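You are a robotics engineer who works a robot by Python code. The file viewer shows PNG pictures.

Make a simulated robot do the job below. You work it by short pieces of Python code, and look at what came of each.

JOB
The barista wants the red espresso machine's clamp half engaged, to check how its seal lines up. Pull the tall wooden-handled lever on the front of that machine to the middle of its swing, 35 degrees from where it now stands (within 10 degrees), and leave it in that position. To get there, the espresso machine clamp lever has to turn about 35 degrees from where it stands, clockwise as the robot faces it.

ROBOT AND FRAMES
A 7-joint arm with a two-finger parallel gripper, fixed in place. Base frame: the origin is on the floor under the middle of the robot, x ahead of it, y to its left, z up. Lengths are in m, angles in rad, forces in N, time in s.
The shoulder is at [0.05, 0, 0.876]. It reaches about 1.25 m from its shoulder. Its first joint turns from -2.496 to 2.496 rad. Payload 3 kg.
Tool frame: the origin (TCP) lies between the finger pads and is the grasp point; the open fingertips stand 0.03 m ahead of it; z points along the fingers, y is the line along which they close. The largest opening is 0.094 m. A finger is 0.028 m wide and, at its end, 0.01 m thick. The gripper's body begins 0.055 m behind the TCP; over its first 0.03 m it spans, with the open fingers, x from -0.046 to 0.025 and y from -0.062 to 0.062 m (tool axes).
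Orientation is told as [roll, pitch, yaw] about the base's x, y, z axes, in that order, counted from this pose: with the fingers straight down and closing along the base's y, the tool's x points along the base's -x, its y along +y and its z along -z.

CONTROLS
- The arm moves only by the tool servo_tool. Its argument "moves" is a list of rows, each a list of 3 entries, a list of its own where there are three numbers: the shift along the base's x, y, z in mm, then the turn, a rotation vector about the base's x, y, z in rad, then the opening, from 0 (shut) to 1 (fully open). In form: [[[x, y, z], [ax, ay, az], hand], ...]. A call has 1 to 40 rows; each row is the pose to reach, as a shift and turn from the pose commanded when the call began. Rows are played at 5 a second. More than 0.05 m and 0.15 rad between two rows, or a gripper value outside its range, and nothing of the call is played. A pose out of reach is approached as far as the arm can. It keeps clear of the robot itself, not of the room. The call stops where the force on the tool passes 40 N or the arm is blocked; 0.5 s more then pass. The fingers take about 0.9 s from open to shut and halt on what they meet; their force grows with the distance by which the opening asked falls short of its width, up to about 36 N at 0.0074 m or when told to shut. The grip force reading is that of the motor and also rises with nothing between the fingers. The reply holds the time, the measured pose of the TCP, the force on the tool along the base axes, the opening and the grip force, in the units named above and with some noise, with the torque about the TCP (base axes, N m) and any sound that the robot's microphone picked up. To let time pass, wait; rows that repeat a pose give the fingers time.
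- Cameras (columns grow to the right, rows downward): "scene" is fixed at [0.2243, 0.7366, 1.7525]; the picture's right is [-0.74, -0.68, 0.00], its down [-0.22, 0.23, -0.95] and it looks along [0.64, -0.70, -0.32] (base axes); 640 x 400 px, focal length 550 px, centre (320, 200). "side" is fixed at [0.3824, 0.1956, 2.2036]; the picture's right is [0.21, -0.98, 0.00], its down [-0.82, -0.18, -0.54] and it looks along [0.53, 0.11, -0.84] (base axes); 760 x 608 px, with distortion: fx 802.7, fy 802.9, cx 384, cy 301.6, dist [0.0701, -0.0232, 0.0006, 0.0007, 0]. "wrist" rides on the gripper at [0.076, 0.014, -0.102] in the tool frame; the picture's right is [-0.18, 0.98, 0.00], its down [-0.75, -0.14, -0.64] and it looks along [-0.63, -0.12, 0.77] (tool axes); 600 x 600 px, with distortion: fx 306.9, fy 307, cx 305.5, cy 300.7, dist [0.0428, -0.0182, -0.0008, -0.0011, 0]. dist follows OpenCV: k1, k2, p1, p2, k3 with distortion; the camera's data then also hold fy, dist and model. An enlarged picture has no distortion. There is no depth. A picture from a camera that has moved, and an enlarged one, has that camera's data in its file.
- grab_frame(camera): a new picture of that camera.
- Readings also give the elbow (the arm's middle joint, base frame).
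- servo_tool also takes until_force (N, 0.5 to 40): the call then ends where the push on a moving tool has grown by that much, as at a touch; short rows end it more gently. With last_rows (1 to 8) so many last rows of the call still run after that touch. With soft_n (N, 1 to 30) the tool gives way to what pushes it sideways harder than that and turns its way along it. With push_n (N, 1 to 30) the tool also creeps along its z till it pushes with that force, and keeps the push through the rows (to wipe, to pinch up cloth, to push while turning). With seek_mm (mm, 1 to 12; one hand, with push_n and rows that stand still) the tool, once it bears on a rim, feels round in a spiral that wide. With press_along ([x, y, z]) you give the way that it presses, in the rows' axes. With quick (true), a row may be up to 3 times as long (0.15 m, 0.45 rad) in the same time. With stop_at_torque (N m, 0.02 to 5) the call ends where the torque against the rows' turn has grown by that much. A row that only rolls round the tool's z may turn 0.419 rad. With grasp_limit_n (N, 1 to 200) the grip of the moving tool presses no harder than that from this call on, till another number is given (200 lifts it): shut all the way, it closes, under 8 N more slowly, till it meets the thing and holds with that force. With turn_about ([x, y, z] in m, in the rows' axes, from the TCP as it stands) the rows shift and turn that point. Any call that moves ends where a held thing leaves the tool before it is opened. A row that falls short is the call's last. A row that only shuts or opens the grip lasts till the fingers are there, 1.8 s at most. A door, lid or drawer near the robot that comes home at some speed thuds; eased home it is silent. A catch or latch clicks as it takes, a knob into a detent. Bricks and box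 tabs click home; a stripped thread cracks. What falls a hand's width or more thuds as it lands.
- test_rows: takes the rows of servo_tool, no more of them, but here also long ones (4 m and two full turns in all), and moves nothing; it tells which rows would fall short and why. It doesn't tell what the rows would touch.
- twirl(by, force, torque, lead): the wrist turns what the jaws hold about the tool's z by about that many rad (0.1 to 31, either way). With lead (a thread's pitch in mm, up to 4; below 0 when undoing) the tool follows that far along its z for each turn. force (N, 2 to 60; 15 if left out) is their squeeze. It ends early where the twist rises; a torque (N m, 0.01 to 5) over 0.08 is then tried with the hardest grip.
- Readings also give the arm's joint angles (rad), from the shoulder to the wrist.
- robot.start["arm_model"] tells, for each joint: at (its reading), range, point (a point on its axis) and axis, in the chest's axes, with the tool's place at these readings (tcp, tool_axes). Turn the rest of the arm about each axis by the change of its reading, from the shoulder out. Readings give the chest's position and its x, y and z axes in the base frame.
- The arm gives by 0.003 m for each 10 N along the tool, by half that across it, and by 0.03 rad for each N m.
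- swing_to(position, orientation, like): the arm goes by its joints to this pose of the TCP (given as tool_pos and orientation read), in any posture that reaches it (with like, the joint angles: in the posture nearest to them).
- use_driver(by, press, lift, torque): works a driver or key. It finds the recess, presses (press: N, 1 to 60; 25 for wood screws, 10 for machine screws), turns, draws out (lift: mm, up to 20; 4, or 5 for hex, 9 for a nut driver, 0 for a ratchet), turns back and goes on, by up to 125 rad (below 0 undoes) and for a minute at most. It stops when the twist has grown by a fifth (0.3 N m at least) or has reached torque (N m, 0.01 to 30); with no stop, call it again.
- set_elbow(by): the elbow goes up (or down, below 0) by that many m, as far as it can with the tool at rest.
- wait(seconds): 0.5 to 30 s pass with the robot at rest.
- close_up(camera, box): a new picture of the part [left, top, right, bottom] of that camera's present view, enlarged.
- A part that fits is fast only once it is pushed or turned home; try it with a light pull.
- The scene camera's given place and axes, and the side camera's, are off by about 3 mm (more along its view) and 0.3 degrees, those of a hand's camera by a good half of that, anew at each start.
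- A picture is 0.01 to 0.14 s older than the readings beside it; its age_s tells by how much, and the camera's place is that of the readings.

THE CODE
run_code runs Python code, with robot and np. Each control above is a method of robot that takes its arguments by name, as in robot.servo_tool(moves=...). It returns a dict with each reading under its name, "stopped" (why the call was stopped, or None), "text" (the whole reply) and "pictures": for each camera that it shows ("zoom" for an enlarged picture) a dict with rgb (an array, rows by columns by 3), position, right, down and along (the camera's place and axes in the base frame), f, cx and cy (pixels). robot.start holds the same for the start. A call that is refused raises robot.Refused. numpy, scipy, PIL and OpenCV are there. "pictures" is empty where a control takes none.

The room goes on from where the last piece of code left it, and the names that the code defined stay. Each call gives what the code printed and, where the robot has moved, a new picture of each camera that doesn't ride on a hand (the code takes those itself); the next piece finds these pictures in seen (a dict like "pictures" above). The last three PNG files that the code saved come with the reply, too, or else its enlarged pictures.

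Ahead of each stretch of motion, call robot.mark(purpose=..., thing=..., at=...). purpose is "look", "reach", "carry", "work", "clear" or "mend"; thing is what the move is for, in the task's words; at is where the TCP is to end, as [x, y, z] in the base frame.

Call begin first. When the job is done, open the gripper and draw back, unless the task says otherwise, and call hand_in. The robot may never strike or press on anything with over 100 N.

Request:
begin()

```text
The code runs in /workdir/runs/start0.
time_s: 0.0
tool_pos: [0.5686, -0.0721, 1.1881]
orientation: [0.0, 0.0, 0.0]
contact_force: [-0.4, -0.6, -0.1]
torque: [-0.02, -0.04, 0.0]
width: 0.094
grasp_force: 0.0
joint angles: [0.11, 0.079, 0.023, 0.346, -0.045, 0.51, -0.119]
elbow: [0.3124, -0.0414, 1.502]
chest position: [0.0003, -0.0005, 0.9602]
chest axes: [[1.0, 0.0, -0.0001], [0.0, 1.0, 0.0], [0.0001, 0.0, 1.0]]
at 0 s; pictures: scene, side
```

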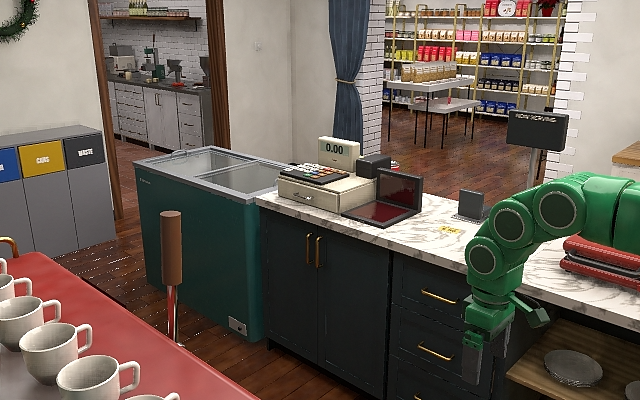

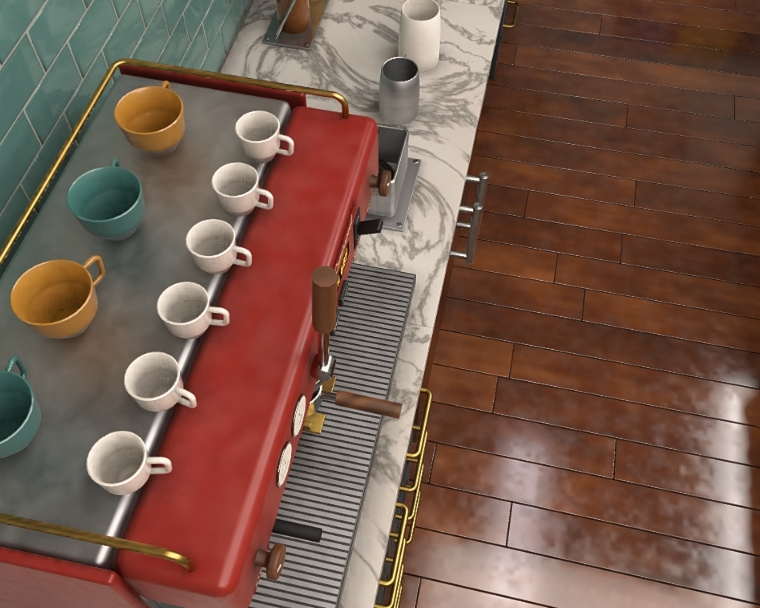

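```python
import numpy as np
from PIL import Image
print(robot.start.keys())
print(robot.start['arm_model'])
for k,v in robot.start['pictures'].items():
    print(k,{a:b for a,b in v.items() if a!='rgb'})
w=robot.grab_frame(camera='wrist')
print(w['text'])
print({a:b for a,b in w['pictures']['wrist'].items() if a!='rgb'})
Image.fromarray(w['pictures']['wrist']['rgb']).save('w0.png')
z1=robot.close_up(camera='side',box=[260,250,420,450])
z2=robot.close_up(camera='scene',box=[100,195,260,365])
for n,z in (('z1',z1),('z2',z2)):
    p=z['pictures']['zoom']; print({a:b for a,b in p.items() if a!='rgb'},p['rgb'].shape)
    Image.fromarray(p['rgb']).save(n+'.png')
```

```text
dict_keys(['stopped', 'text', 'time_s', 'tool_pos', 'orientation', 'contact_force', 'torque', 'width', 'grasp_force', 'joint angles', 'elbow', 'chest position', 'chest axes', 'pictures', 'arm_model'])
{'at': [0.10926, 0.07784, 0.02304, 0.34488, -0.04468, 0.50929, -0.11798], 'range': [[-2.46091, 2.46091], [-0.41888, 0.64577], [-0.62832, 0.62832], [-0.29671, 0.64577], [-2.86234, 2.86234], [-0.68068, 0.68068], [-3.00197, 3.00197]], 'point': [[0.0499, 0.0, -0.0848], [0.0689, -0.0021, 0.1626], [0.1063, -0.0081, 0.3218], [0.3108, -0.0427, 0.5434], [0.3919, -0.0524, 0.5399], [0.5693, -0.0734, 0.4226], [0.5693, -0.0734, 0.3626]], 'axis': [[0.0001, 0.0, -1.0], [0.3272, 2.9821, 0.0001], [1.9341, -0.2122, -0.463], [0.4781, 3.9673, 0.1791], [0.9921, -0.1176, -0.0426], [0.3533, 2.9791, 0.0004], [0.0003, 0.0001, -1.0]], 'slides': [False, False, False, False, False, False, False], 'tcp': [0.5694, -0.0734, 0.2276], 'tool_axes': [[-1.0, 0.0, -0.0003], [0.0, 1.0, 0.0001], [0.0003, 0.0001, -1.0]]}
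scene {'position': array([0.2243, 0.7366, 1.7525]), 'right': array([-0.7357, -0.6773,  0.    ]), 'down': array([-0.2157,  0.2343, -0.9479]), 'along': array([ 0.642 , -0.6974, -0.3185]), 'f': 549.5, 'cx': 320.0, 'cy': 200.0, 'age_s': 0.047}
wrist {'position': array([ 0.4941, -0.0579,  1.2917]), 'right': array([0.1846, 0.9828, 0.0011]), 'down': array([ 0.7534, -0.1423,  0.642 ]), 'along': array([ 0.6312, -0.1177, -0.7667]), 'f': 306.9, 'cx': 305.5, 'cy': 300.7, 'fy': 307.0, 'dist': array([ 0.0428, -0.0182, -0.0008, -0.0011,  0.    ]), 'model': 'radial', 'age_s': 0.04}
side {'position': array([0.3824, 0.1956, 2.2036]), 'right': array([ 0.2108, -0.9775,  0.    ]), 'down': array([-0.8213, -0.1771, -0.5423]), 'along': array([ 0.5301,  0.1143, -0.8402]), 'f': 802.7, 'cx': 384.0, 'cy': 301.6, 'fy': 802.9, 'dist': array([ 0.0701, -0.0232,  0.0006,  0.0007,  0.    ]), 'model': 'radial', 'age_s': 0.029}
taken
{'position': array([ 0.4941, -0.0579,  1.2917]), 'right': array([0.1846, 0.9828, 0.0011]), 'down': array([ 0.7534, -0.1423,  0.642 ]), 'along': array([ 0.6312, -0.1177, -0.7667]), 'f': 306.9, 'cx': 305.5, 'cy': 300.7, 'fy': 307.0, 'dist': array([ 0.0428, -0.0182, -0.0008, -0.0011,  0.    ]), 'model': 'radial', 'age_s': 0.04}
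{'position': array([0.3824, 0.1956, 2.2036]), 'right': array([ 0.2108, -0.9775,  0.    ]), 'down': array([-0.8213, -0.1771, -0.5423]), 'along': array([ 0.5301,  0.1143, -0.8402]), 'f': 2441.2, 'cx': 513.4, 'cy': 156.8, 'age_s': 0.029} (607, 760, 3)
{'position': array([0.2243, 0.7366, 1.7525]), 'right': array([-0.7357, -0.6773,  0.    ]), 'down': array([-0.2157,  0.2343, -0.9479]), 'along': array([ 0.642 , -0.6974, -0.3185]), 'f': 1292.9, 'cx': 649.4, 'cy': 11.8, 'age_s': 0.047} (400, 640, 3)
at 0 s; pictures: w0.png, z1.png, z2.png
```

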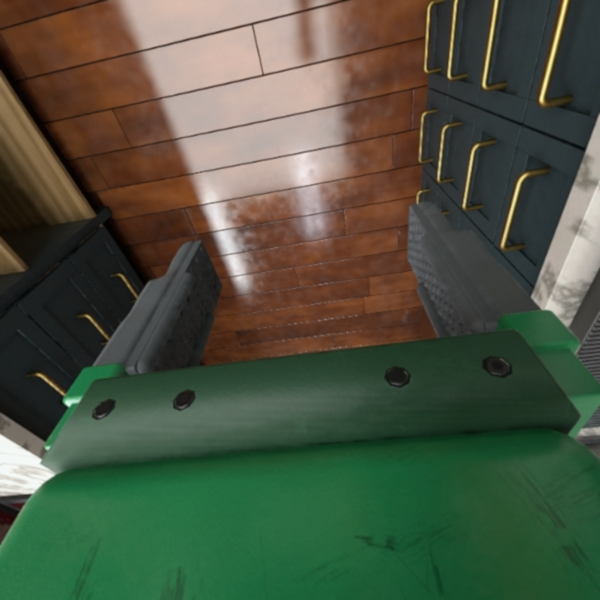

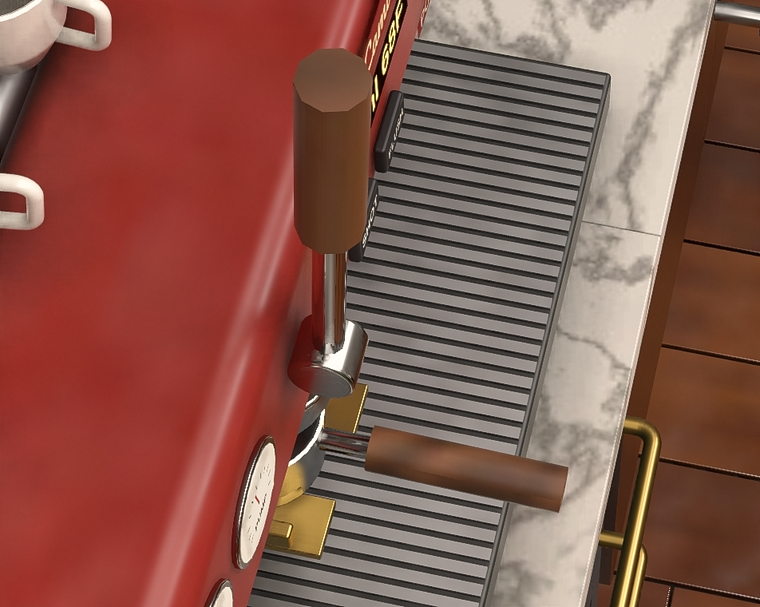

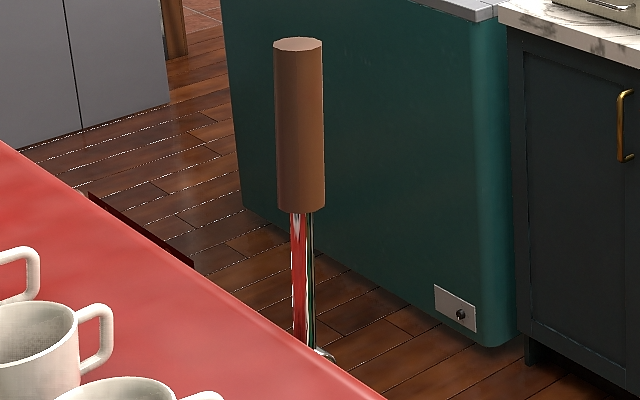

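```python
Z1=z1['pictures']['zoom'];Z2=z2['pictures']['zoom']
import cv2
def ray(p,u,v):
    x=(u-p['cx'])/p['f']; y=(v-p['cy'])/p.get('fy',p['f'])
    if 'dist' in p:
        K=np.array([[p['f'],0,p['cx']],[0,p['fy'],p['cy']],[0,0,1.]])
        x,y=cv2.undistortPoints(np.array([[[u,v]]],float),K,np.array(p['dist']))[0,0]
    d=np.array(p['along'])+x*np.array(p['right'])+y*np.array(p['down'])
    return np.array(p['position']),d/np.linalg.norm(d)
def tri(*rs):
    A=np.zeros((3,3));b=np.zeros(3)
    for o,d in rs:
        M=np.eye(3)-np.outer(d,d);A+=M;b+=M@o
    X=np.linalg.solve(A,b)
    return X,[np.linalg.norm(np.cross(X-o,d)) for o,d in rs]
def proj(p,X):
    d=np.array(X)-np.array(p['position']);z=d@p['along'];x=d@p['right']/z;y=d@p['down']/z
    if 'dist' in p:
        k1,k2,p1,p2,k3=p['dist'];r2=x*x+y*y;s=1+k1*r2+k2*r2**2+k3*r2**3
        x,y=x*s+2*p1*x*y+p2*(r2+2*x*x),y*s+p1*(r2+2*y*y)+2*p2*x*y
    return np.array([p['cx']+p['f']*x,p['cy']+p.get('fy',p['f'])*y])
print('top',tri(ray(Z1,332,79),ray(Z2,297.5,44)))
print('bot',tri(ray(Z1,331,222),ray(Z2,302,205)))
z3=robot.close_up(camera='side',box=[285,335,375,415]);Z3=z3['pictures']['zoom']
z4=robot.close_up(camera='scene',box=[135,310,215,360]);Z4=z4['pictures']['zoom']
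z5=robot.close_up(camera='side',box=[200,100,520,608]);Z5=z5['pictures']['zoom']
for n,p in (('z3',Z3),('z4',Z4),('z5',Z5)):
    print({a:b for a,b in p.items() if a!='rgb'},p['rgb'].shape)
    Image.fromarray(p['rgb']).save(n+'.png')
```

```text
top (array([0.84525815, 0.36041233, 1.49878968]), [np.float64(0.00017400518036672684), np.float64(0.0001740051803665547)])
bot (array([0.84574092, 0.36727454, 1.39871246]), [np.float64(0.0004176894670505208), np.float64(0.00041768946705056685)])
{'position': array([0.3824, 0.1956, 2.2036]), 'right': array([ 0.2108, -0.9775,  0.    ]), 'down': array([-0.8213, -0.1771, -0.5423]), 'along': array([ 0.5301,  0.1143, -0.8402]), 'f': 6096.9, 'cx': 789.8, 'cy': -253.3, 'age_s': 0.029} (607, 760, 3)
{'position': array([0.2243, 0.7366, 1.7525]), 'right': array([-0.7357, -0.6773,  0.    ]), 'down': array([-0.2157,  0.2343, -0.9479]), 'along': array([ 0.642 , -0.6974, -0.3185]), 'f': 4396.0, 'cx': 1480.0, 'cy': -880.0, 'age_s': 0.047} (400, 640, 3)
{'position': array([0.3824, 0.1956, 2.2036]), 'right': array([ 0.2108, -0.9775,  0.    ]), 'down': array([-0.8213, -0.1771, -0.5423]), 'along': array([ 0.5301,  0.1143, -0.8402]), 'f': 966.4, 'cx': 408.6, 'cy': 241.6, 'age_s': 0.029} (607, 760, 3)
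at 0 s; pictures: z3.png, z4.png, z5.png
```

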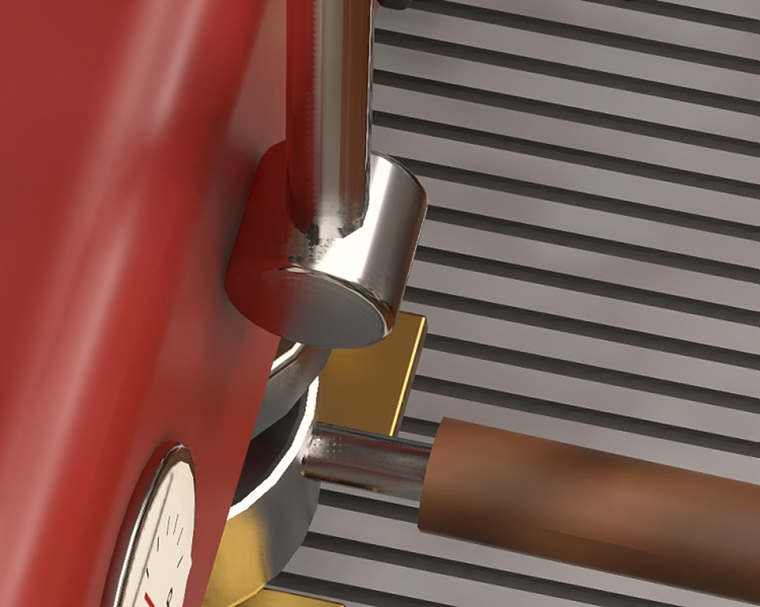

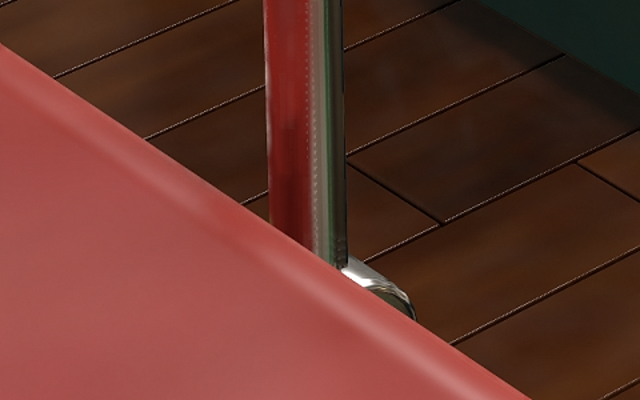

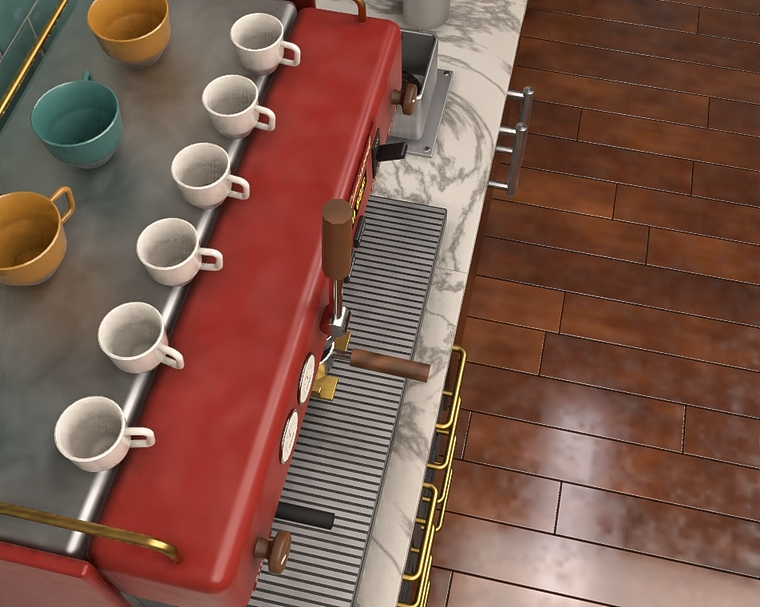

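```python
def onz(r,z):
    o,d=r;return o+d*(z-o[2])/d[2]
def onx(r,x):
    o,d=r;return o+d*(x-o[0])/d[0]
a=onz(ray(Z1,608,75),0.95);b=onz(ray(Z1,486,600),0.95);print(a,b,np.degrees(np.arctan2(*(a-b)[[1,0]])))
a=onz(ray(Z5,527,0),0.9);b=onz(ray(Z5,400,600),0.9);print(a,b,np.degrees(np.arctan2(*(a-b)[[1,0]])))
a=onz(ray(Z1,415,40),0.95);b=onz(ray(Z1,608,73),0.95);print(a,b,np.degrees(np.arctan2(*(a-b)[[1,0]])))
a=onz(ray(Z2,0,140),1.35);b=onz(ray(Z2,388,400),1.35);print(a,b,np.degrees(np.arctan2(*(a-b)[[1,0]])))
print('rod base',onx(ray(Z3,327,215),0.8455))
for x in (0.8255,0.828,0.8305): print('face',onx(ray(Z3,306,307),x))
from PIL import ImageDraw
def circ(c,ax,r,n=48):
    ax=np.array(ax,float);ax/=np.linalg.norm(ax)
    u=np.cross(ax,[0.3,0.9,0.1]);u/=np.linalg.norm(u);v=np.cross(ax,u)
    return [c+r*(np.cos(t)*u+np.sin(t)*v) for t in np.linspace(0,2*np.pi,n)]
def overlay(p,H,th,name,L1=0.11,L2=0.21,rh=0.015,hl=0.018,rw=0.0135,rr=0.007):
    im=Image.fromarray(p['rgb']).copy();dr=ImageDraw.Draw(im)
    e=np.array([0,-np.sin(th),np.cos(th)]);ex=np.array([1.,0,0])
    for c,ax,r in ((H-hl*ex,ex,rh),(H+hl*ex,ex,rh),(H+e*L1,e,rw),(H+e*L2,e,rw),(H+e*rh,e,rr)):
        dr.line([tuple(proj(p,X)) for X in circ(c,ax,r)],fill=(0,255,0),width=1)
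    dr.line([tuple(proj(p,H)),tuple(proj(p,H+e*L2))],fill=(0,255,255))
    im.save(name);return im
H=onx(ray(Z3,306,307),0.8275);H[0]=0.8455
T=np.array([0.8455,0.3604,1.4988]);print(H,np.linalg.norm(T-H));th0=np.arctan2(H[1]-T[1],T[2]-H[2]);print(np.degrees(th0))
L=np.linalg.norm(T-H)
overlay(Z3,H,th0,'o3.png',L-0.1,L);overlay(Z4,H,th0,'o4.png',L-.1,L);overlay(Z1,H,th0,'o1.png',L-.1,L)
```

```text
[1.24523269 0.32119166 0.95      ] [0.88806706 0.31996299 0.95      ] 0.19709885577582958
[1.79076252 0.26741028 0.9       ] [0.66236437 0.26735662 0.9       ] 0.002724806977000122
[1.24594223 0.44527898 0.95      ] [1.24672597 0.32148096 0.95      ] 90.36272158182486
[1.1904585  0.41071693 1.35      ] [0.70879844 0.40951239 1.35      ] 0.1432861380563426
rod base [0.8455     0.3751829  1.29811692]
face [0.8255     0.37327784 1.30298551]
face [0.828      0.37428031 1.29790418]
face [0.8305     0.37528278 1.29282285]
[0.8455     0.37407982 1.29892044] 0.20034713513010768
3.915235751088629
at 0 s; pictures: o3.png, o4.png, o1.png
```

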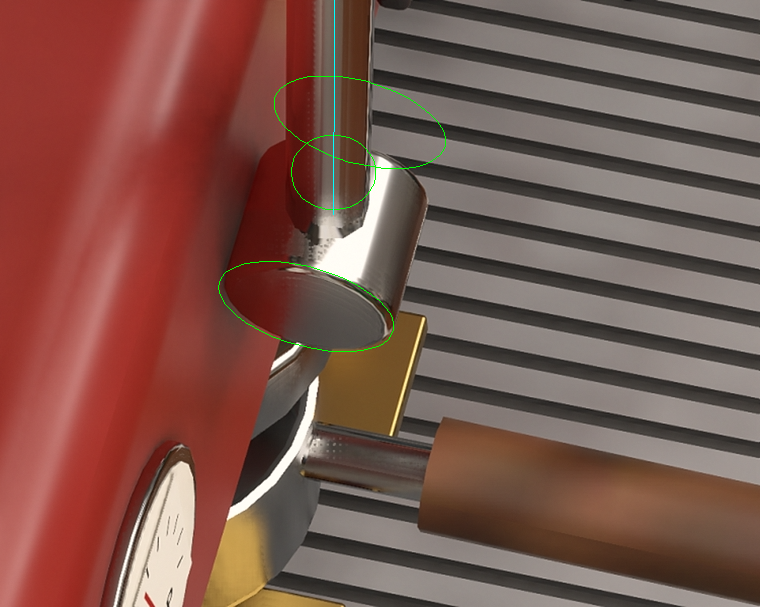

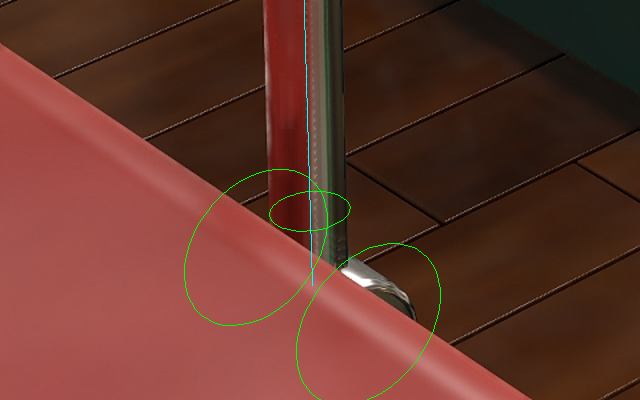

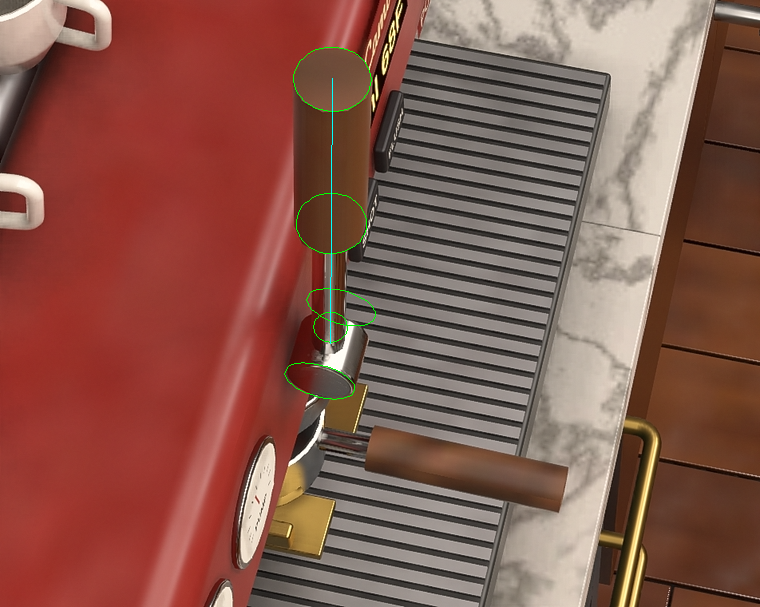

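```python
from scipy.spatial.transform import Rotation as Rt, Slerp
hl=0.012
H=onx(ray(Z3,308,306),0.8455-hl);H[0]=0.8455
print(H,np.linalg.norm(T-H));th0=np.arctan2(H[1]-T[1],T[2]-H[2]);print(np.degrees(th0))
L=np.linalg.norm(T-H)
overlay(Z3,H,th0,'o3.png',L-0.1,L,hl=hl);overlay(Z4,H,th0,'o4.png',L-.1,L,hl=hl)
R0=np.diag([-1.,1,-1]);P0=np.array(robot.start['tool_pos'])
def frame(z,y):
    z=np.array(z,float);z/=np.linalg.norm(z);y=np.array(y,float);y-=z*(y@z);y/=np.linalg.norm(y)
    return np.c_[np.cross(y,z),y,z]
def row(P,R,o,Pb=P0,Rb=R0):
    return [((P-Pb)*1000).tolist(),Rt.from_matrix(R@Rb.T).as_rotvec().tolist(),float(o)]
Rx=lambda a:Rt.from_rotvec([a,0,0]).as_matrix()
for yaw in (0,20,35,60,90):
  for pit in (0,20,45):
    y=np.radians(yaw);p=np.radians(pit)
    Rl=frame([np.cos(y)*np.cos(p),np.sin(y)*np.cos(p),-np.sin(p)],[-np.sin(y),np.cos(y),0])
    R1=Rx(th0)@Rl;G=H+Rx(th0)@[0,0,L-0.045]
    R2=Rx(th0+np.radians(35))@Rl;G2=H+Rx(th0+np.radians(35))@[0,0,L-0.045]
    r=robot.test_rows(moves=[row(G-0.09*R1[:,2],R1,1),row(G,R1,1),row(G2,R2,1),row(G2-0.1*R2[:,2],R2,1)])
    print(yaw,pit,r['text'])
print(r)
```

```text
[0.8455     0.37610132 1.28724349] 0.21213837440462419
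4.244600560868631
0 0 every row is in reach
0 20 every row is in reach
0 45 would fall short: row 1, 2, 3 (row 1: joint 6 at its end (1 is at the shoulder); short by 0.127 m and 0.175 rad; another posture of the arm reaches the last pose)
20 0 every row is in reach
20 20 every row is in reach
20 45 would fall short: row 1, 2, 3 (row 1: the arm can't take that pose from this posture; short by 0.096 m and 0.14 rad; another posture of the arm reaches the last pose)
35 0 every row is in reach
35 20 every row is in reach
35 45 would fall short: row 1, 2, 3 (row 1: the arm can't take that pose from this posture; short by 0.097 m and 0.175 rad; another posture of the arm reaches the last pose)
60 0 every row is in reach
60 20 every row is in reach
60 45 would fall short: row 1, 2, 3 (row 1: joint 6 at its end (1 is at the shoulder); short by 0.142 m and 0.332 rad; another posture of the arm reaches the last pose)
90 0 would fall short: row 1, 2, 3 (row 1: the arm can't take that pose from this posture; short by 0.027 m and 0.122 rad; another posture of the arm reaches the last pose)
90 20 would fall short: row 1, 2, 3 (row 1: the arm can't take that pose from this posture; short by 0.112 m and 0.401 rad; another posture of the arm reaches the last pose)
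90 45 would fall short: row 1, 2, 3, 4 (row 1: joint 6 at its end (1 is at the shoulder); short by 0.241 m and 0.75 rad; no clear posture reaches the last pose from here; it does with the tool turned by [0.0, -0.035, -0.262] rad about the base axes)
{'stopped': None, 'text': 'would fall short: row 1, 2, 3, 4 (row 1: joint 6 at its end (1 is at the shoulder); short by 0.241 m and 0.75 rad; no clear posture reaches the last pose from here; it does with the tool turned by [0.0, -0.035, -0.262] rad about the base axes)', 'would fall short': 'row 1, 2, 3, 4 (row 1: joint 6 at its end (1 is at the shoulder); short by 0.241 m and 0.75 rad; no clear posture reaches the last pose from here; it does with the tool turned by [0.0, -0.035, -0.262] rad about the base axes)', 'pictures': {}}
at 0 s; pictures: scene, side, o3.png, o4.png
```

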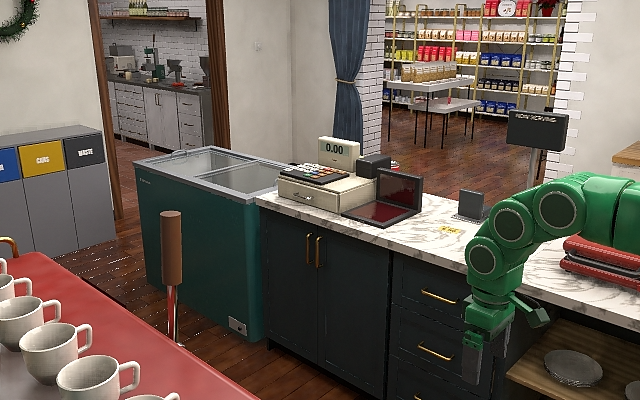

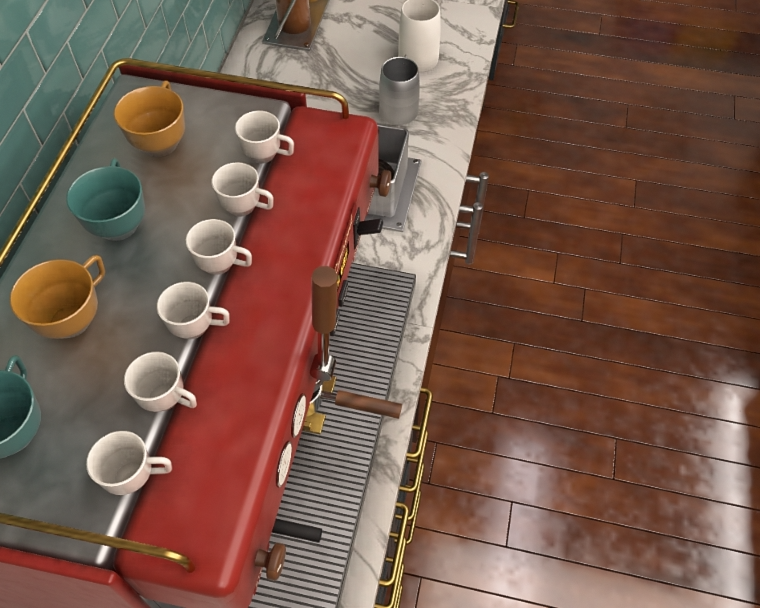

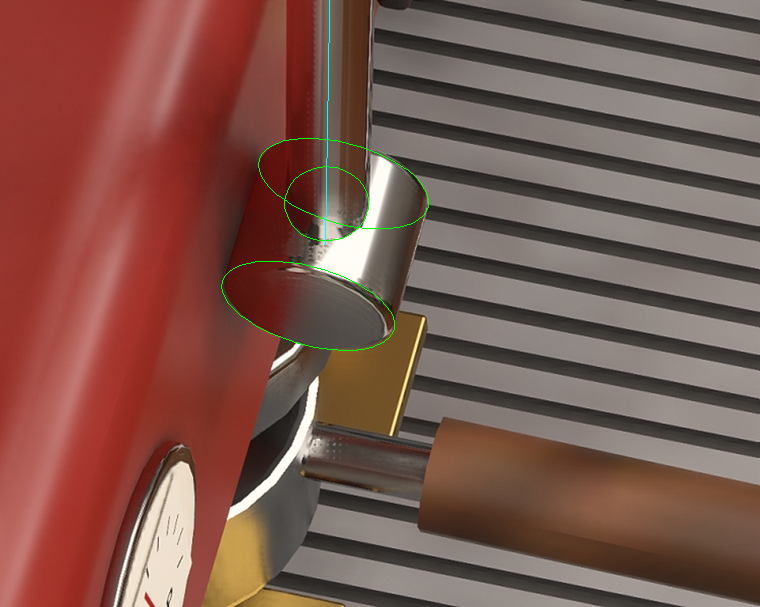

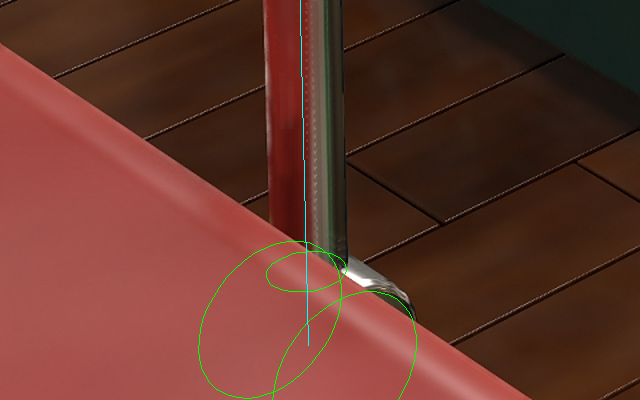

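```python
H=np.array([0.8455,0.3757,1.2885]);L=np.linalg.norm(T-H);th0=np.arctan2(H[1]-T[1],T[2]-H[2]);print(L,np.degrees(th0))
am=robot.start['arm_model'];CP=np.array(robot.start['chest position']);q0=np.array(am['at']);rng=np.array(am['range'])
gear=np.linalg.norm(am['axis'],axis=1)
def fk(q):
    R=np.eye(3);t=np.zeros(3);pts=[]
    for i in range(7):
        p=np.array(am['point'][i]);Ri=Rt.from_rotvec(np.array(am['axis'][i])*(q[i]-q0[i])).as_matrix()
        pts.append(R@p+t+CP)
        t=R@(p-Ri@p)+t;R=R@Ri
    return R@np.array(am['tcp'])+t+CP,R@np.array(am['tool_axes']).T,np.array(pts)
from scipy.optimize import least_squares
def ik(P,R,qs,w=0.01):
    def f(q):
        p,r,_=fk(q);return np.r_[(p-P)*5,Rt.from_matrix(r@R.T).as_rotvec(),w*(q-qs)*gear]
    s=least_squares(f,qs,bounds=(rng[:,0],rng[:,1]));return s.x,np.linalg.norm(s.fun[:6])
np.set_printoptions(precision=3,suppress=True)
for yaw,pit in ((20,0),(25,0),(30,0),(35,0),(30,10)):
    y=np.radians(yaw);p=np.radians(pit)
    Rl=frame([np.cos(y)*np.cos(p),np.sin(y)*np.cos(p),-np.sin(p)],[-np.sin(y),np.cos(y),0])
    R1=Rx(th0)@Rl;G=H+Rx(th0)@[0,0,L-0.045]
    q=np.array([-0.4,0.05,0,0.35,0,-0.1,0]);print(yaw,pit)
    q,e=ik(G-0.09*R1[:,2],R1,q);print(' pre',q,round(e,4),fk(q)[2][[3,5]].ravel())
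    for a in (0,18,35):
        R2=Rx(th0+np.radians(a))@Rl;G2=H+Rx(th0+np.radians(a))@[0,0,L-0.045]
        q,e=ik(G2,R2,q);print(' ',a,q,round(e,4),fk(q)[2][[3,5]].ravel())
    q,e=ik(G2-0.1*R2[:,2],R2,q);print(' out',q,round(e,4),fk(q)[2][[3,5]].ravel())
```

```text
0.21085582752202978 4.1611205511367295
20 0
 pre [-0.329  0.127  0.03   0.288  1.266  0.015 -1.251] 0.0014 [0.356 0.085 1.464 0.578 0.266 1.446]
  0 [-0.435  0.251  0.041  0.185  2.597 -0.019 -2.59 ] 0.0036 [0.441 0.155 1.331 0.662 0.297 1.448]
  18 [ 0.014  0.304 -0.222  0.076  2.862 -0.065 -2.24 ] 0.0007 [0.48  0.105 1.25  0.662 0.252 1.417]
  35 [ 0.016  0.366 -0.191 -0.003  2.797 -0.088 -1.999] 0.0001 [0.503 0.089 1.175 0.662 0.219 1.375]
 out [ 0.198  0.411 -0.32  -0.125  2.83  -0.203 -2.064] 0.0001 [0.495 0.069 1.105 0.568 0.193 1.353]
25 0
 pre [-0.433  0.114  0.008  0.235  0.034  0.086  0.018] 0.0002 [0.329 0.122 1.475 0.587 0.244 1.445]
  0 [-0.44   0.232  0.007  0.038  0.008  0.23   0.049] 0.0007 [0.422 0.168 1.355 0.669 0.281 1.448]
  18 [-0.252  0.191 -0.048  0.143  0.34   0.09   0.121] 0.0005 [0.409 0.116 1.4   0.669 0.237 1.411]
  35 [-0.039  0.176 -0.199  0.179  0.327  0.001  0.663] 0.0005 [0.4   0.113 1.399 0.669 0.207 1.365]
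 out [-0.122  0.104 -0.223  0.324  0.118 -0.116  0.954] 0.0002 [0.319 0.145 1.459 0.578 0.174 1.338]
30 0
 pre [-0.544  0.126 -0.016  0.286 -1.22   0.012  1.312] 0.0014 [0.317 0.169 1.465 0.599 0.222 1.443]
  0 [-0.445  0.251 -0.034  0.184 -2.54  -0.017  2.654] 0.0033 [0.423 0.195 1.332 0.676 0.266 1.446]
  18 [-0.775  0.305  0.212  0.068 -2.582 -0.066  2.691] 0.0002 [0.435 0.222 1.25  0.677 0.223 1.405]
  35 [-0.84   0.34   0.264  0.014 -2.379 -0.059  2.76 ] 0.0001 [0.438 0.231 1.199 0.677 0.195 1.355]
 out [-1.148  0.368  0.469 -0.087 -2.535 -0.152  2.887] 0.0001 [0.398 0.251 1.132 0.59  0.157 1.324]
35 0
 pre [-0.443  0.133 -0.068  0.287 -1.261 -0.038  1.449] 0.0011 [0.327 0.168 1.456 0.612 0.201 1.442]
  0 [-0.411  0.267 -0.052  0.146 -2.395 -0.056  2.54 ] 0.0194 [0.434 0.194 1.311 0.682 0.252 1.443]
  18 [-0.613  0.331  0.115  0.038 -2.436 -0.092  2.688] 0.0002 [0.457 0.21  1.227 0.686 0.21  1.4  ]
  35 [-0.68   0.371  0.171 -0.016 -2.28  -0.075  2.786] 0.0 [0.461 0.215 1.171 0.686 0.184 1.346]
 out [-0.922  0.42   0.357 -0.122 -2.437 -0.168  2.991] 0.0001 [0.437 0.221 1.091 0.604 0.14  1.31 ]
30 10
 pre [-0.427  0.119  0.066  0.189  0.228  0.209 -0.267] 0.0003 [0.346 0.094 1.469 0.602 0.22  1.493]
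  0 [-0.419  0.248  0.026 -0.012  0.163  0.332 -0.08 ] 0.0625 [0.439 0.156 1.335 0.669 0.263 1.47 ]
  18 [-0.515  0.316  0.143 -0.125  0.296  0.381  0.042] 0.0002 [0.475 0.152 1.244 0.679 0.211 1.437]
  35 [-0.583  0.364  0.236 -0.183  0.441  0.366  0.222] 0.0001 [0.486 0.141 1.173 0.679 0.175 1.383]
 out [-0.766  0.401  0.403 -0.297  0.559  0.474  0.298] 0.0001 [0.469 0.136 1.107 0.594 0.126 1.365]
at 0 s; pictures: none, as the robot has not moved
```

```python
def grasp(yaw,pit,a,r):
    y=np.radians(yaw);p=np.radians(pit)
    Rl=frame([np.cos(y)*np.cos(p),np.sin(y)*np.cos(p),-np.sin(p)],[-np.sin(y),np.cos(y),0])
    M=Rx(th0+np.radians(a));return H+M@[0,0,r],M@Rl
rg=L-0.048
for yaw,pit in ((25,8),(25,12),(25,16),(25,20),(25,25)):
    G,R1=grasp(yaw,pit,0,rg);out=[]
    for ex in (0,0.02,0.04,0.06):
        d=G-np.array([0.05,0,1.05]);d/=np.linalg.norm(d)
        r=robot.test_rows(moves=[row(G-0.08*R1[:,2],R1,1),row(G+ex*d,R1,1)])
        out.append(r['text'][:14])
    print(yaw,pit,out)
# surroundings
S=robot.start['pictures']['side'];C=robot.start['pictures']['scene']
print('knob', [ (lambda o,d:o+d*(0.355-o[1])/d[1])(*ray(S,277,562))])
print('rail end',onz(ray(S,190,567),1.335),'cup handle',onz(ray(S,170,465),1.385),'far rail',tri(ray(S,345,101),ray(C,14,243)))
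```

```text
25 8 ['every row is i', 'every row is i', 'every row is i', 'every row is i']
25 12 ['every row is i', 'every row is i', 'every row is i', 'every row is i']
25 16 ['every row is i', 'every row is i', 'every row is i', 'every row is i']
25 20 ['every row is i', 'every row is i', 'every row is i', 'would fall sho']
25 25 ['every row is i', 'every row is i', 'would fall sho', 'would fall sho']
knob [array([0.586, 0.355, 1.337])]
rail end [0.563 0.443 1.335] cup handle [0.648 0.486 1.385] far rail (array([1.242, 0.44 , 1.366]), [np.float64(0.0001137840136905706), np.float64(0.00011378401369033505)])
at 0 s; pictures: scene, side
```

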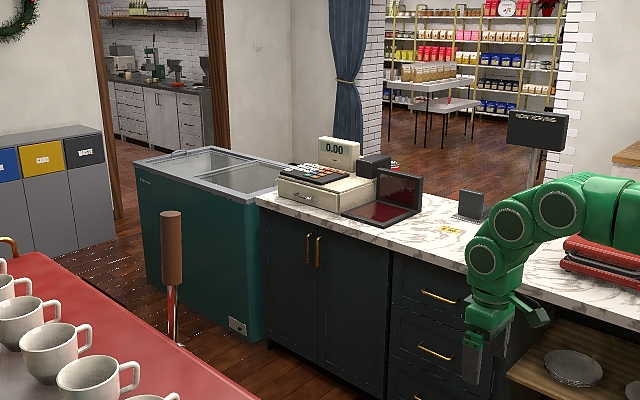

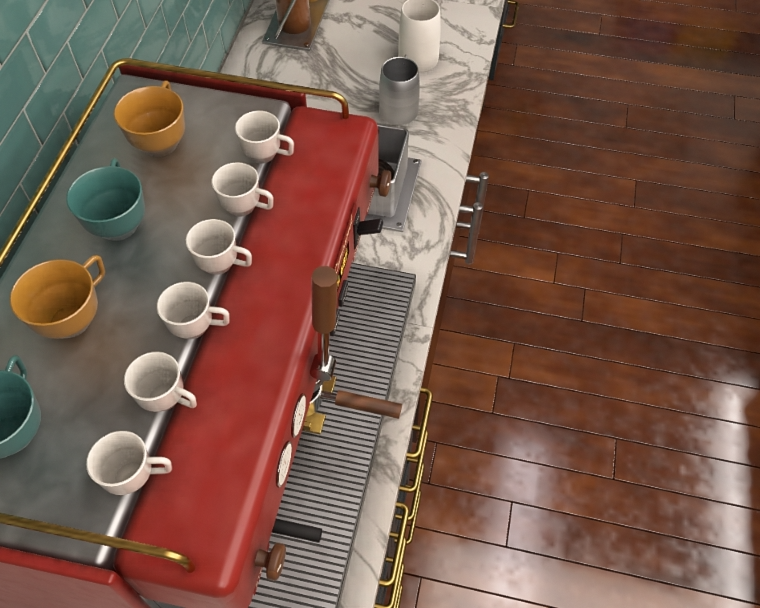

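```python
YAW,PIT=25,12
G,R1=grasp(YAW,PIT,0,rg)
PRE=G-0.085*R1[:,2]
c1=P0+np.array([0.04,0.12,0.12]);c2=PRE-0.07*R1[:,2]+np.array([0,-0.03,-0.015])
sl=Slerp([0,1],Rt.from_matrix([R0,R1]))
N=20;rows=[];prev=(P0,R0);mx=[0,0]
for i in range(1,N+1):
    t=i/N;s=0.25*t+0.75*(3*t*t-2*t**3)
    P=(1-s)**3*P0+3*(1-s)**2*s*c1+3*(1-s)*s*s*c2+s**3*PRE
    R=sl(s).as_matrix();rows.append(row(P,R,1-0.2*s))
    mx=[max(mx[0],np.linalg.norm(P-prev[0])),max(mx[1],Rt.from_matrix(R@prev[1].T).magnitude())];prev=(P,R)
print(mx,G,PRE)
t=robot.test_rows(moves=rows)['text'];print(t)
if t.startswith('every') and mx[0]<0.05 and mx[1]<0.15:
    robot.mark(purpose='reach',thing='espresso machine clamp lever',at=G.tolist())
    r=robot.servo_tool(moves=rows);print(r['text'])
    Pc,Rc=PRE.copy(),R1.copy()
    W=robot.grab_frame(camera='wrist')['pictures']['wrist']
    overlay(W,H,th0,'ow.png',L-.1,L,hl=hl)
```

```text
[np.float64(0.04252777560128508), 0.09842317151113218] [0.846 0.364 1.451] [0.77  0.328 1.466]
every row is in reach
time_s: 4.5
tool_pos: [0.7712, 0.3252, 1.4671]
orientation: [0.361, -1.379, 0.083]
contact_force: [0.5, -0.7, 0.1]
torque: [-0.03, -0.01, -0.01]
width: 0.0759
grasp_force: 0.0
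joint angles: [-0.396, 0.101, -0.009, 0.304, 0.218, 0.08, -0.136]
elbow: [0.3111, 0.1151, 1.5031]
joints allow a turn about the tool's z of: [3.491, -3.491]
chest position: [0.0003, -0.0004, 0.9602]
chest axes: [[1.0, 0.0, -0.0001], [0.0, 1.0, -0.0001], [0.0001, 0.0001, 1.0]]
at 4 s; pictures: scene, side, ow.png
```

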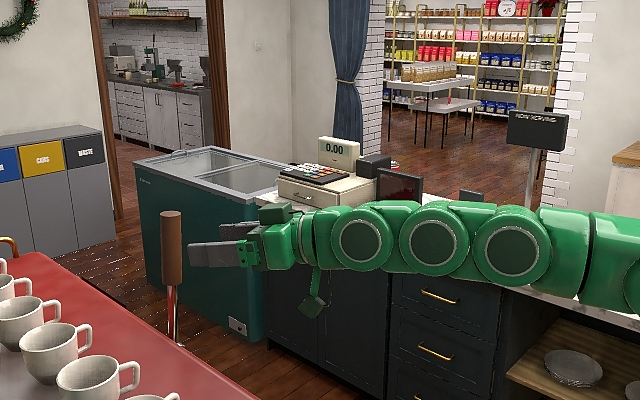

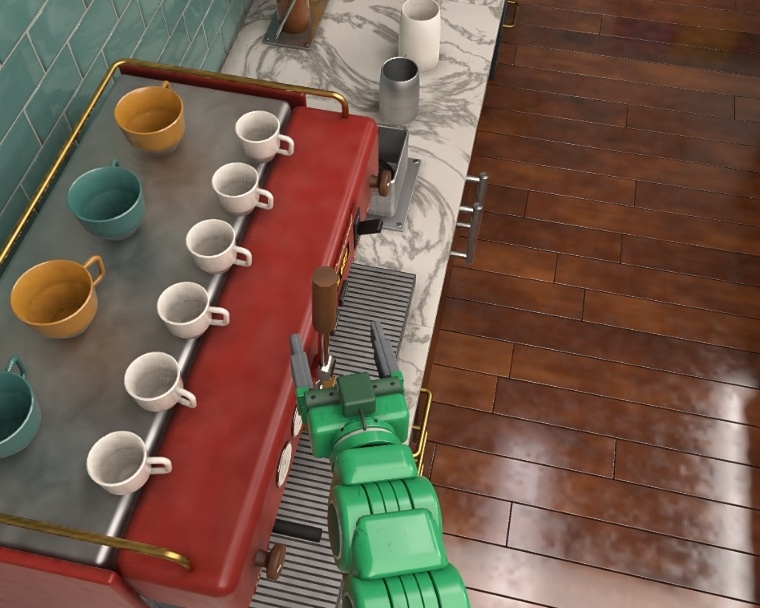

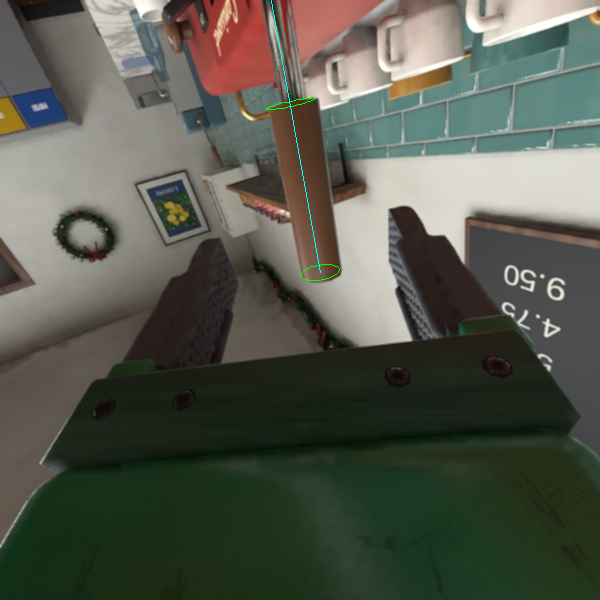

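```python
Pc=PRE+np.array([0.001,-0.0022,0.0005])
rows=[]
for s,o in ((0.14,0.78),(0.4,0.74),(0.68,0.68),(0.9,0.6),(1,0.5)):
    rows.append(row(Pc+s*(G-Pc),R1,o,Pc,Rc))
rows.append(row(G,R1,0,Pc,Rc))
robot.mark(purpose='reach',thing='espresso machine clamp lever',at=G.tolist())
r=robot.servo_tool(moves=rows);print(r['text'],r['stopped'])
Pc=G.copy()
W=robot.grab_frame(camera='wrist')['pictures']['wrist']
overlay(W,H,th0,'ow.png',L-.1,L,hl=hl)
Z=robot.close_up(camera='scene',box=[100,195,300,365])['pictures']['zoom'];overlay(Z,H,th0,'oz.png',L-.1,L,hl=hl)
```

```text
time_s: 6.5
tool_pos: [0.8466, 0.3652, 1.449]
orientation: [0.341, -1.381, 0.105]
contact_force: [1.6, -6.6, -0.3]
torque: [0.02, -0.25, -0.08]
width: 0.032
grasp_force: 36.3
joint angles: [-0.337, 0.182, -0.052, 0.216, 0.215, 0.113, -0.063]
elbow: [0.3887, 0.1566, 1.4624]
joints allow a turn about the tool's z of: [3.142, -3.142]
chest position: [0.0003, -0.0005, 0.9602]
chest axes: [[1.0, 0.0, -0.0001], [0.0, 1.0, 0.0], [0.0001, 0.0, 1.0]] None
at 6 s; pictures: scene, side, ow.png, oz.png
```

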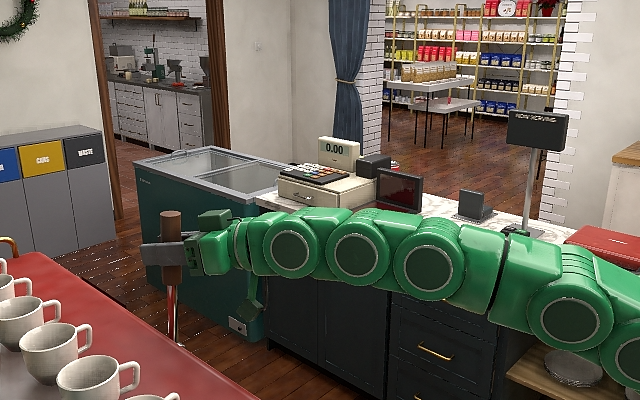

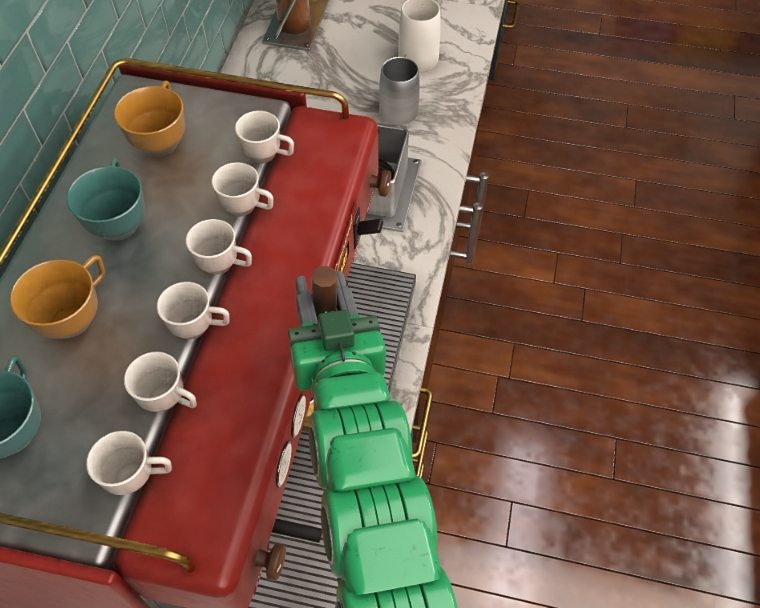

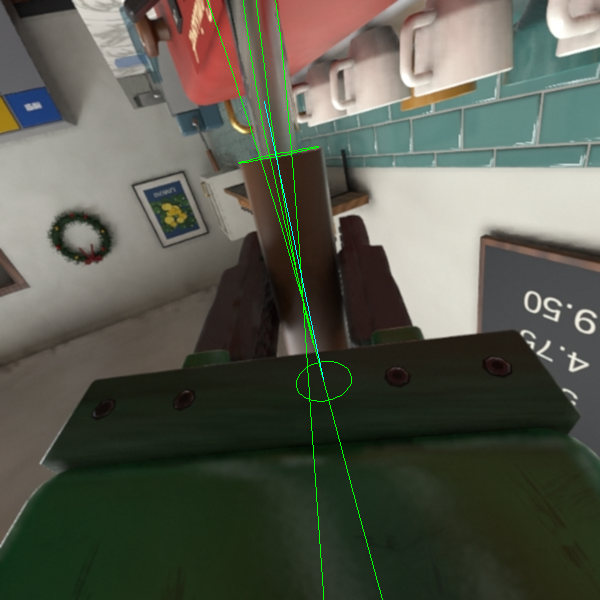

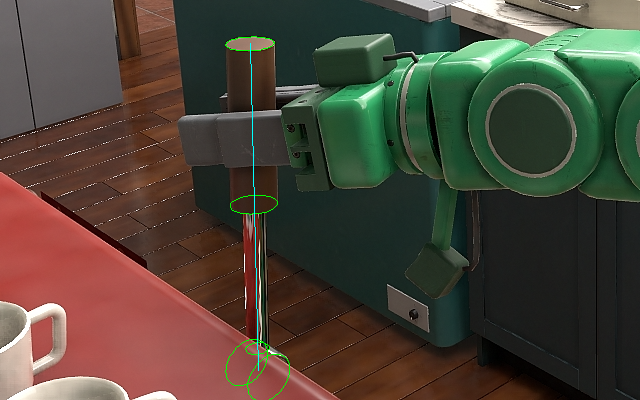

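```python
N=13;rows=[]
off=np.array([0.0005,-0.001,0])
for i in range(1,N+1):
    t=i/N;s=0.3*t+0.7*(3*t*t-2*t**3)
    P,R=grasp(YAW,PIT,35*s,rg);P=P+off
    rows.append(row(P,R,0,Pc,Rc))
t=robot.test_rows(moves=rows)['text'];print(t,P)
if t.startswith('every'):
    robot.mark(purpose='work',thing='espresso machine clamp lever',at=P.tolist())
    r=robot.servo_tool(moves=rows);print(r['text'],r['stopped'])
    Pc,Rc=P.copy(),R.copy()
    th=th0+np.radians(35)
    Za=robot.close_up(camera='scene',box=[120,195,320,365])['pictures']['zoom'];overlay(Za,H,th,'oa.png',L-.1,L,hl=hl)
    Zb=robot.close_up(camera='side',box=[290,260,490,420])['pictures']['zoom'];overlay(Zb,H,th,'ob.png',L-.1,L,hl=hl)
```

```text
every row is in reach [0.846 0.272 1.415]
time_s: 9.5
tool_pos: [0.8458, 0.2744, 1.4135]
orientation: [1.742, -0.952, -1.238]
contact_force: [3.0, 4.9, -0.4]
torque: [0.04, -0.11, 0.27]
width: 0.032
grasp_force: 36.1
joint angles: [-1.03, 0.075, 0.538, 0.265, -0.01, -0.044, -0.415]
elbow: [0.4071, 0.0209, 1.3784]
joints allow a turn about the tool's z of: [4.363, -5.236]
chest position: [0.0003, -0.0004, 0.9602]
chest axes: [[1.0, 0.0, -0.0002], [0.0, 1.0, -0.0001], [0.0002, 0.0001, 1.0]] None
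at 9 s; pictures: scene, side, oa.png, ob.png
```

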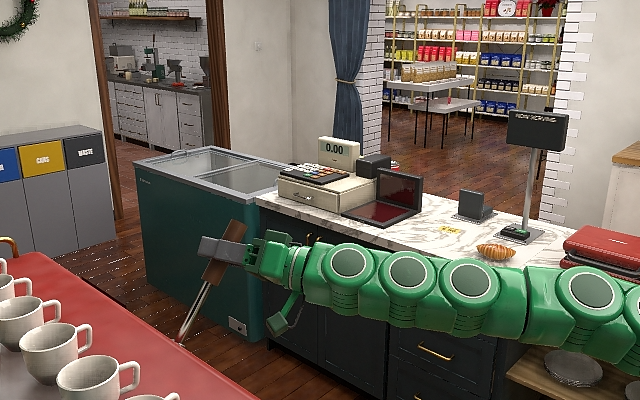

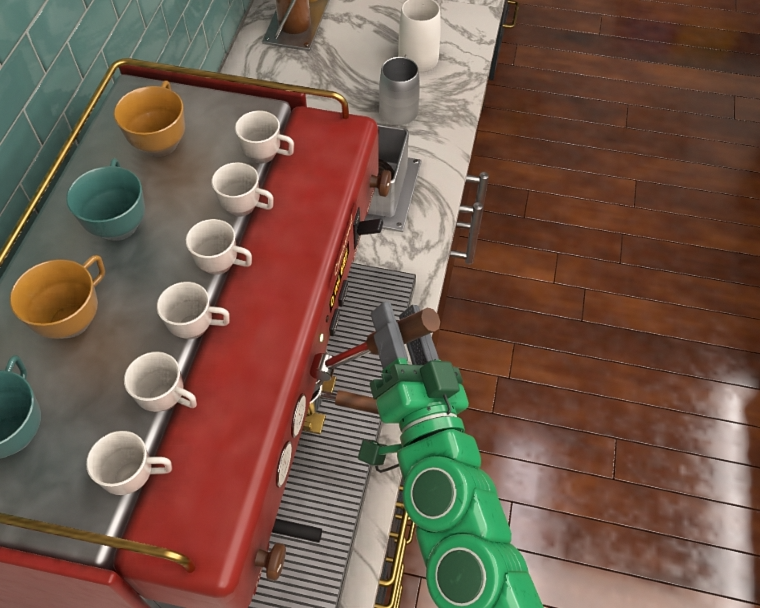

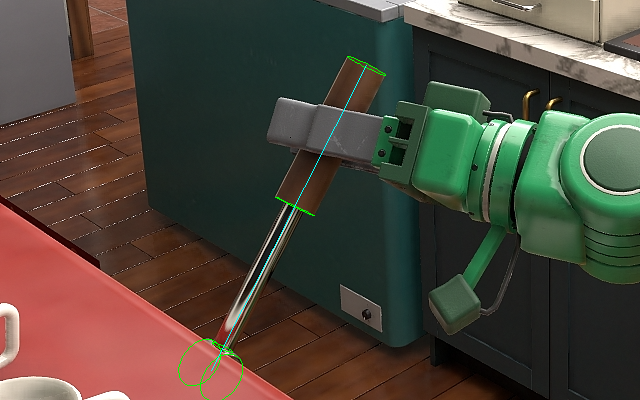

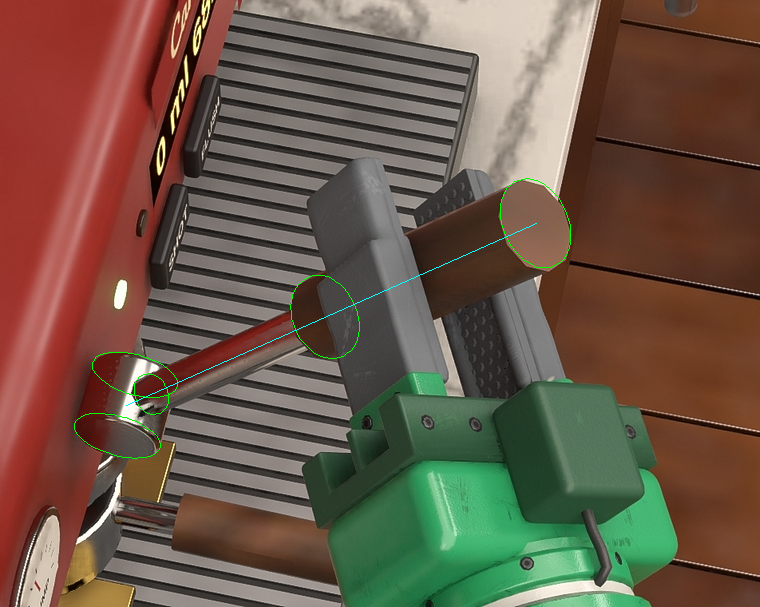

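```python
OUT=Pc-0.13*Rc[:,2]
rows=[row(Pc,Rc,0.8,Pc,Rc)]
for s,o in ((0.08,0.9),(0.27,1),(0.52,1),(0.76,1),(0.93,1),(1,1)):
    rows.append(row(Pc+s*(OUT-Pc),Rc,o,Pc,Rc))
t=robot.test_rows(moves=rows)['text'];print(t,OUT)
if t.startswith('every'):
    robot.mark(purpose='clear',thing='espresso machine clamp lever',at=OUT.tolist())
    r=robot.servo_tool(moves=rows);print(r['text'],r['stopped'])
    Pc=OUT.copy()
    import time;time.sleep(2)
    Za=robot.close_up(camera='scene',box=[120,195,320,365])['pictures']['zoom'];overlay(Za,H,th,'oa.png',L-.1,L,hl=hl)
    Zb=robot.close_up(camera='side',box=[290,260,490,420])['pictures']['zoom'];overlay(Zb,H,th,'ob.png',L-.1,L,hl=hl)
```

```text
every row is in reach [0.731 0.213 1.402]
time_s: 12.2
tool_pos: [0.7334, 0.2128, 1.4028]
orientation: [1.748, -0.948, -1.243]
contact_force: [-0.4, 0.8, 0.6]
torque: [-0.01, 0.03, -0.03]
width: 0.094
grasp_force: 0.0
joint angles: [-0.651, -0.007, 0.525, 0.445, 0.044, -0.136, -0.489]
elbow: [0.3302, -0.0846, 1.394]
joints allow a turn about the tool's z of: [3.84, -5.061]
chest position: [0.0003, -0.0005, 0.9602]
chest axes: [[1.0, 0.0, -0.0001], [0.0, 1.0, 0.0], [0.0001, 0.0, 1.0]] None
at 12 s; pictures: scene, side, oa.png, ob.png
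```

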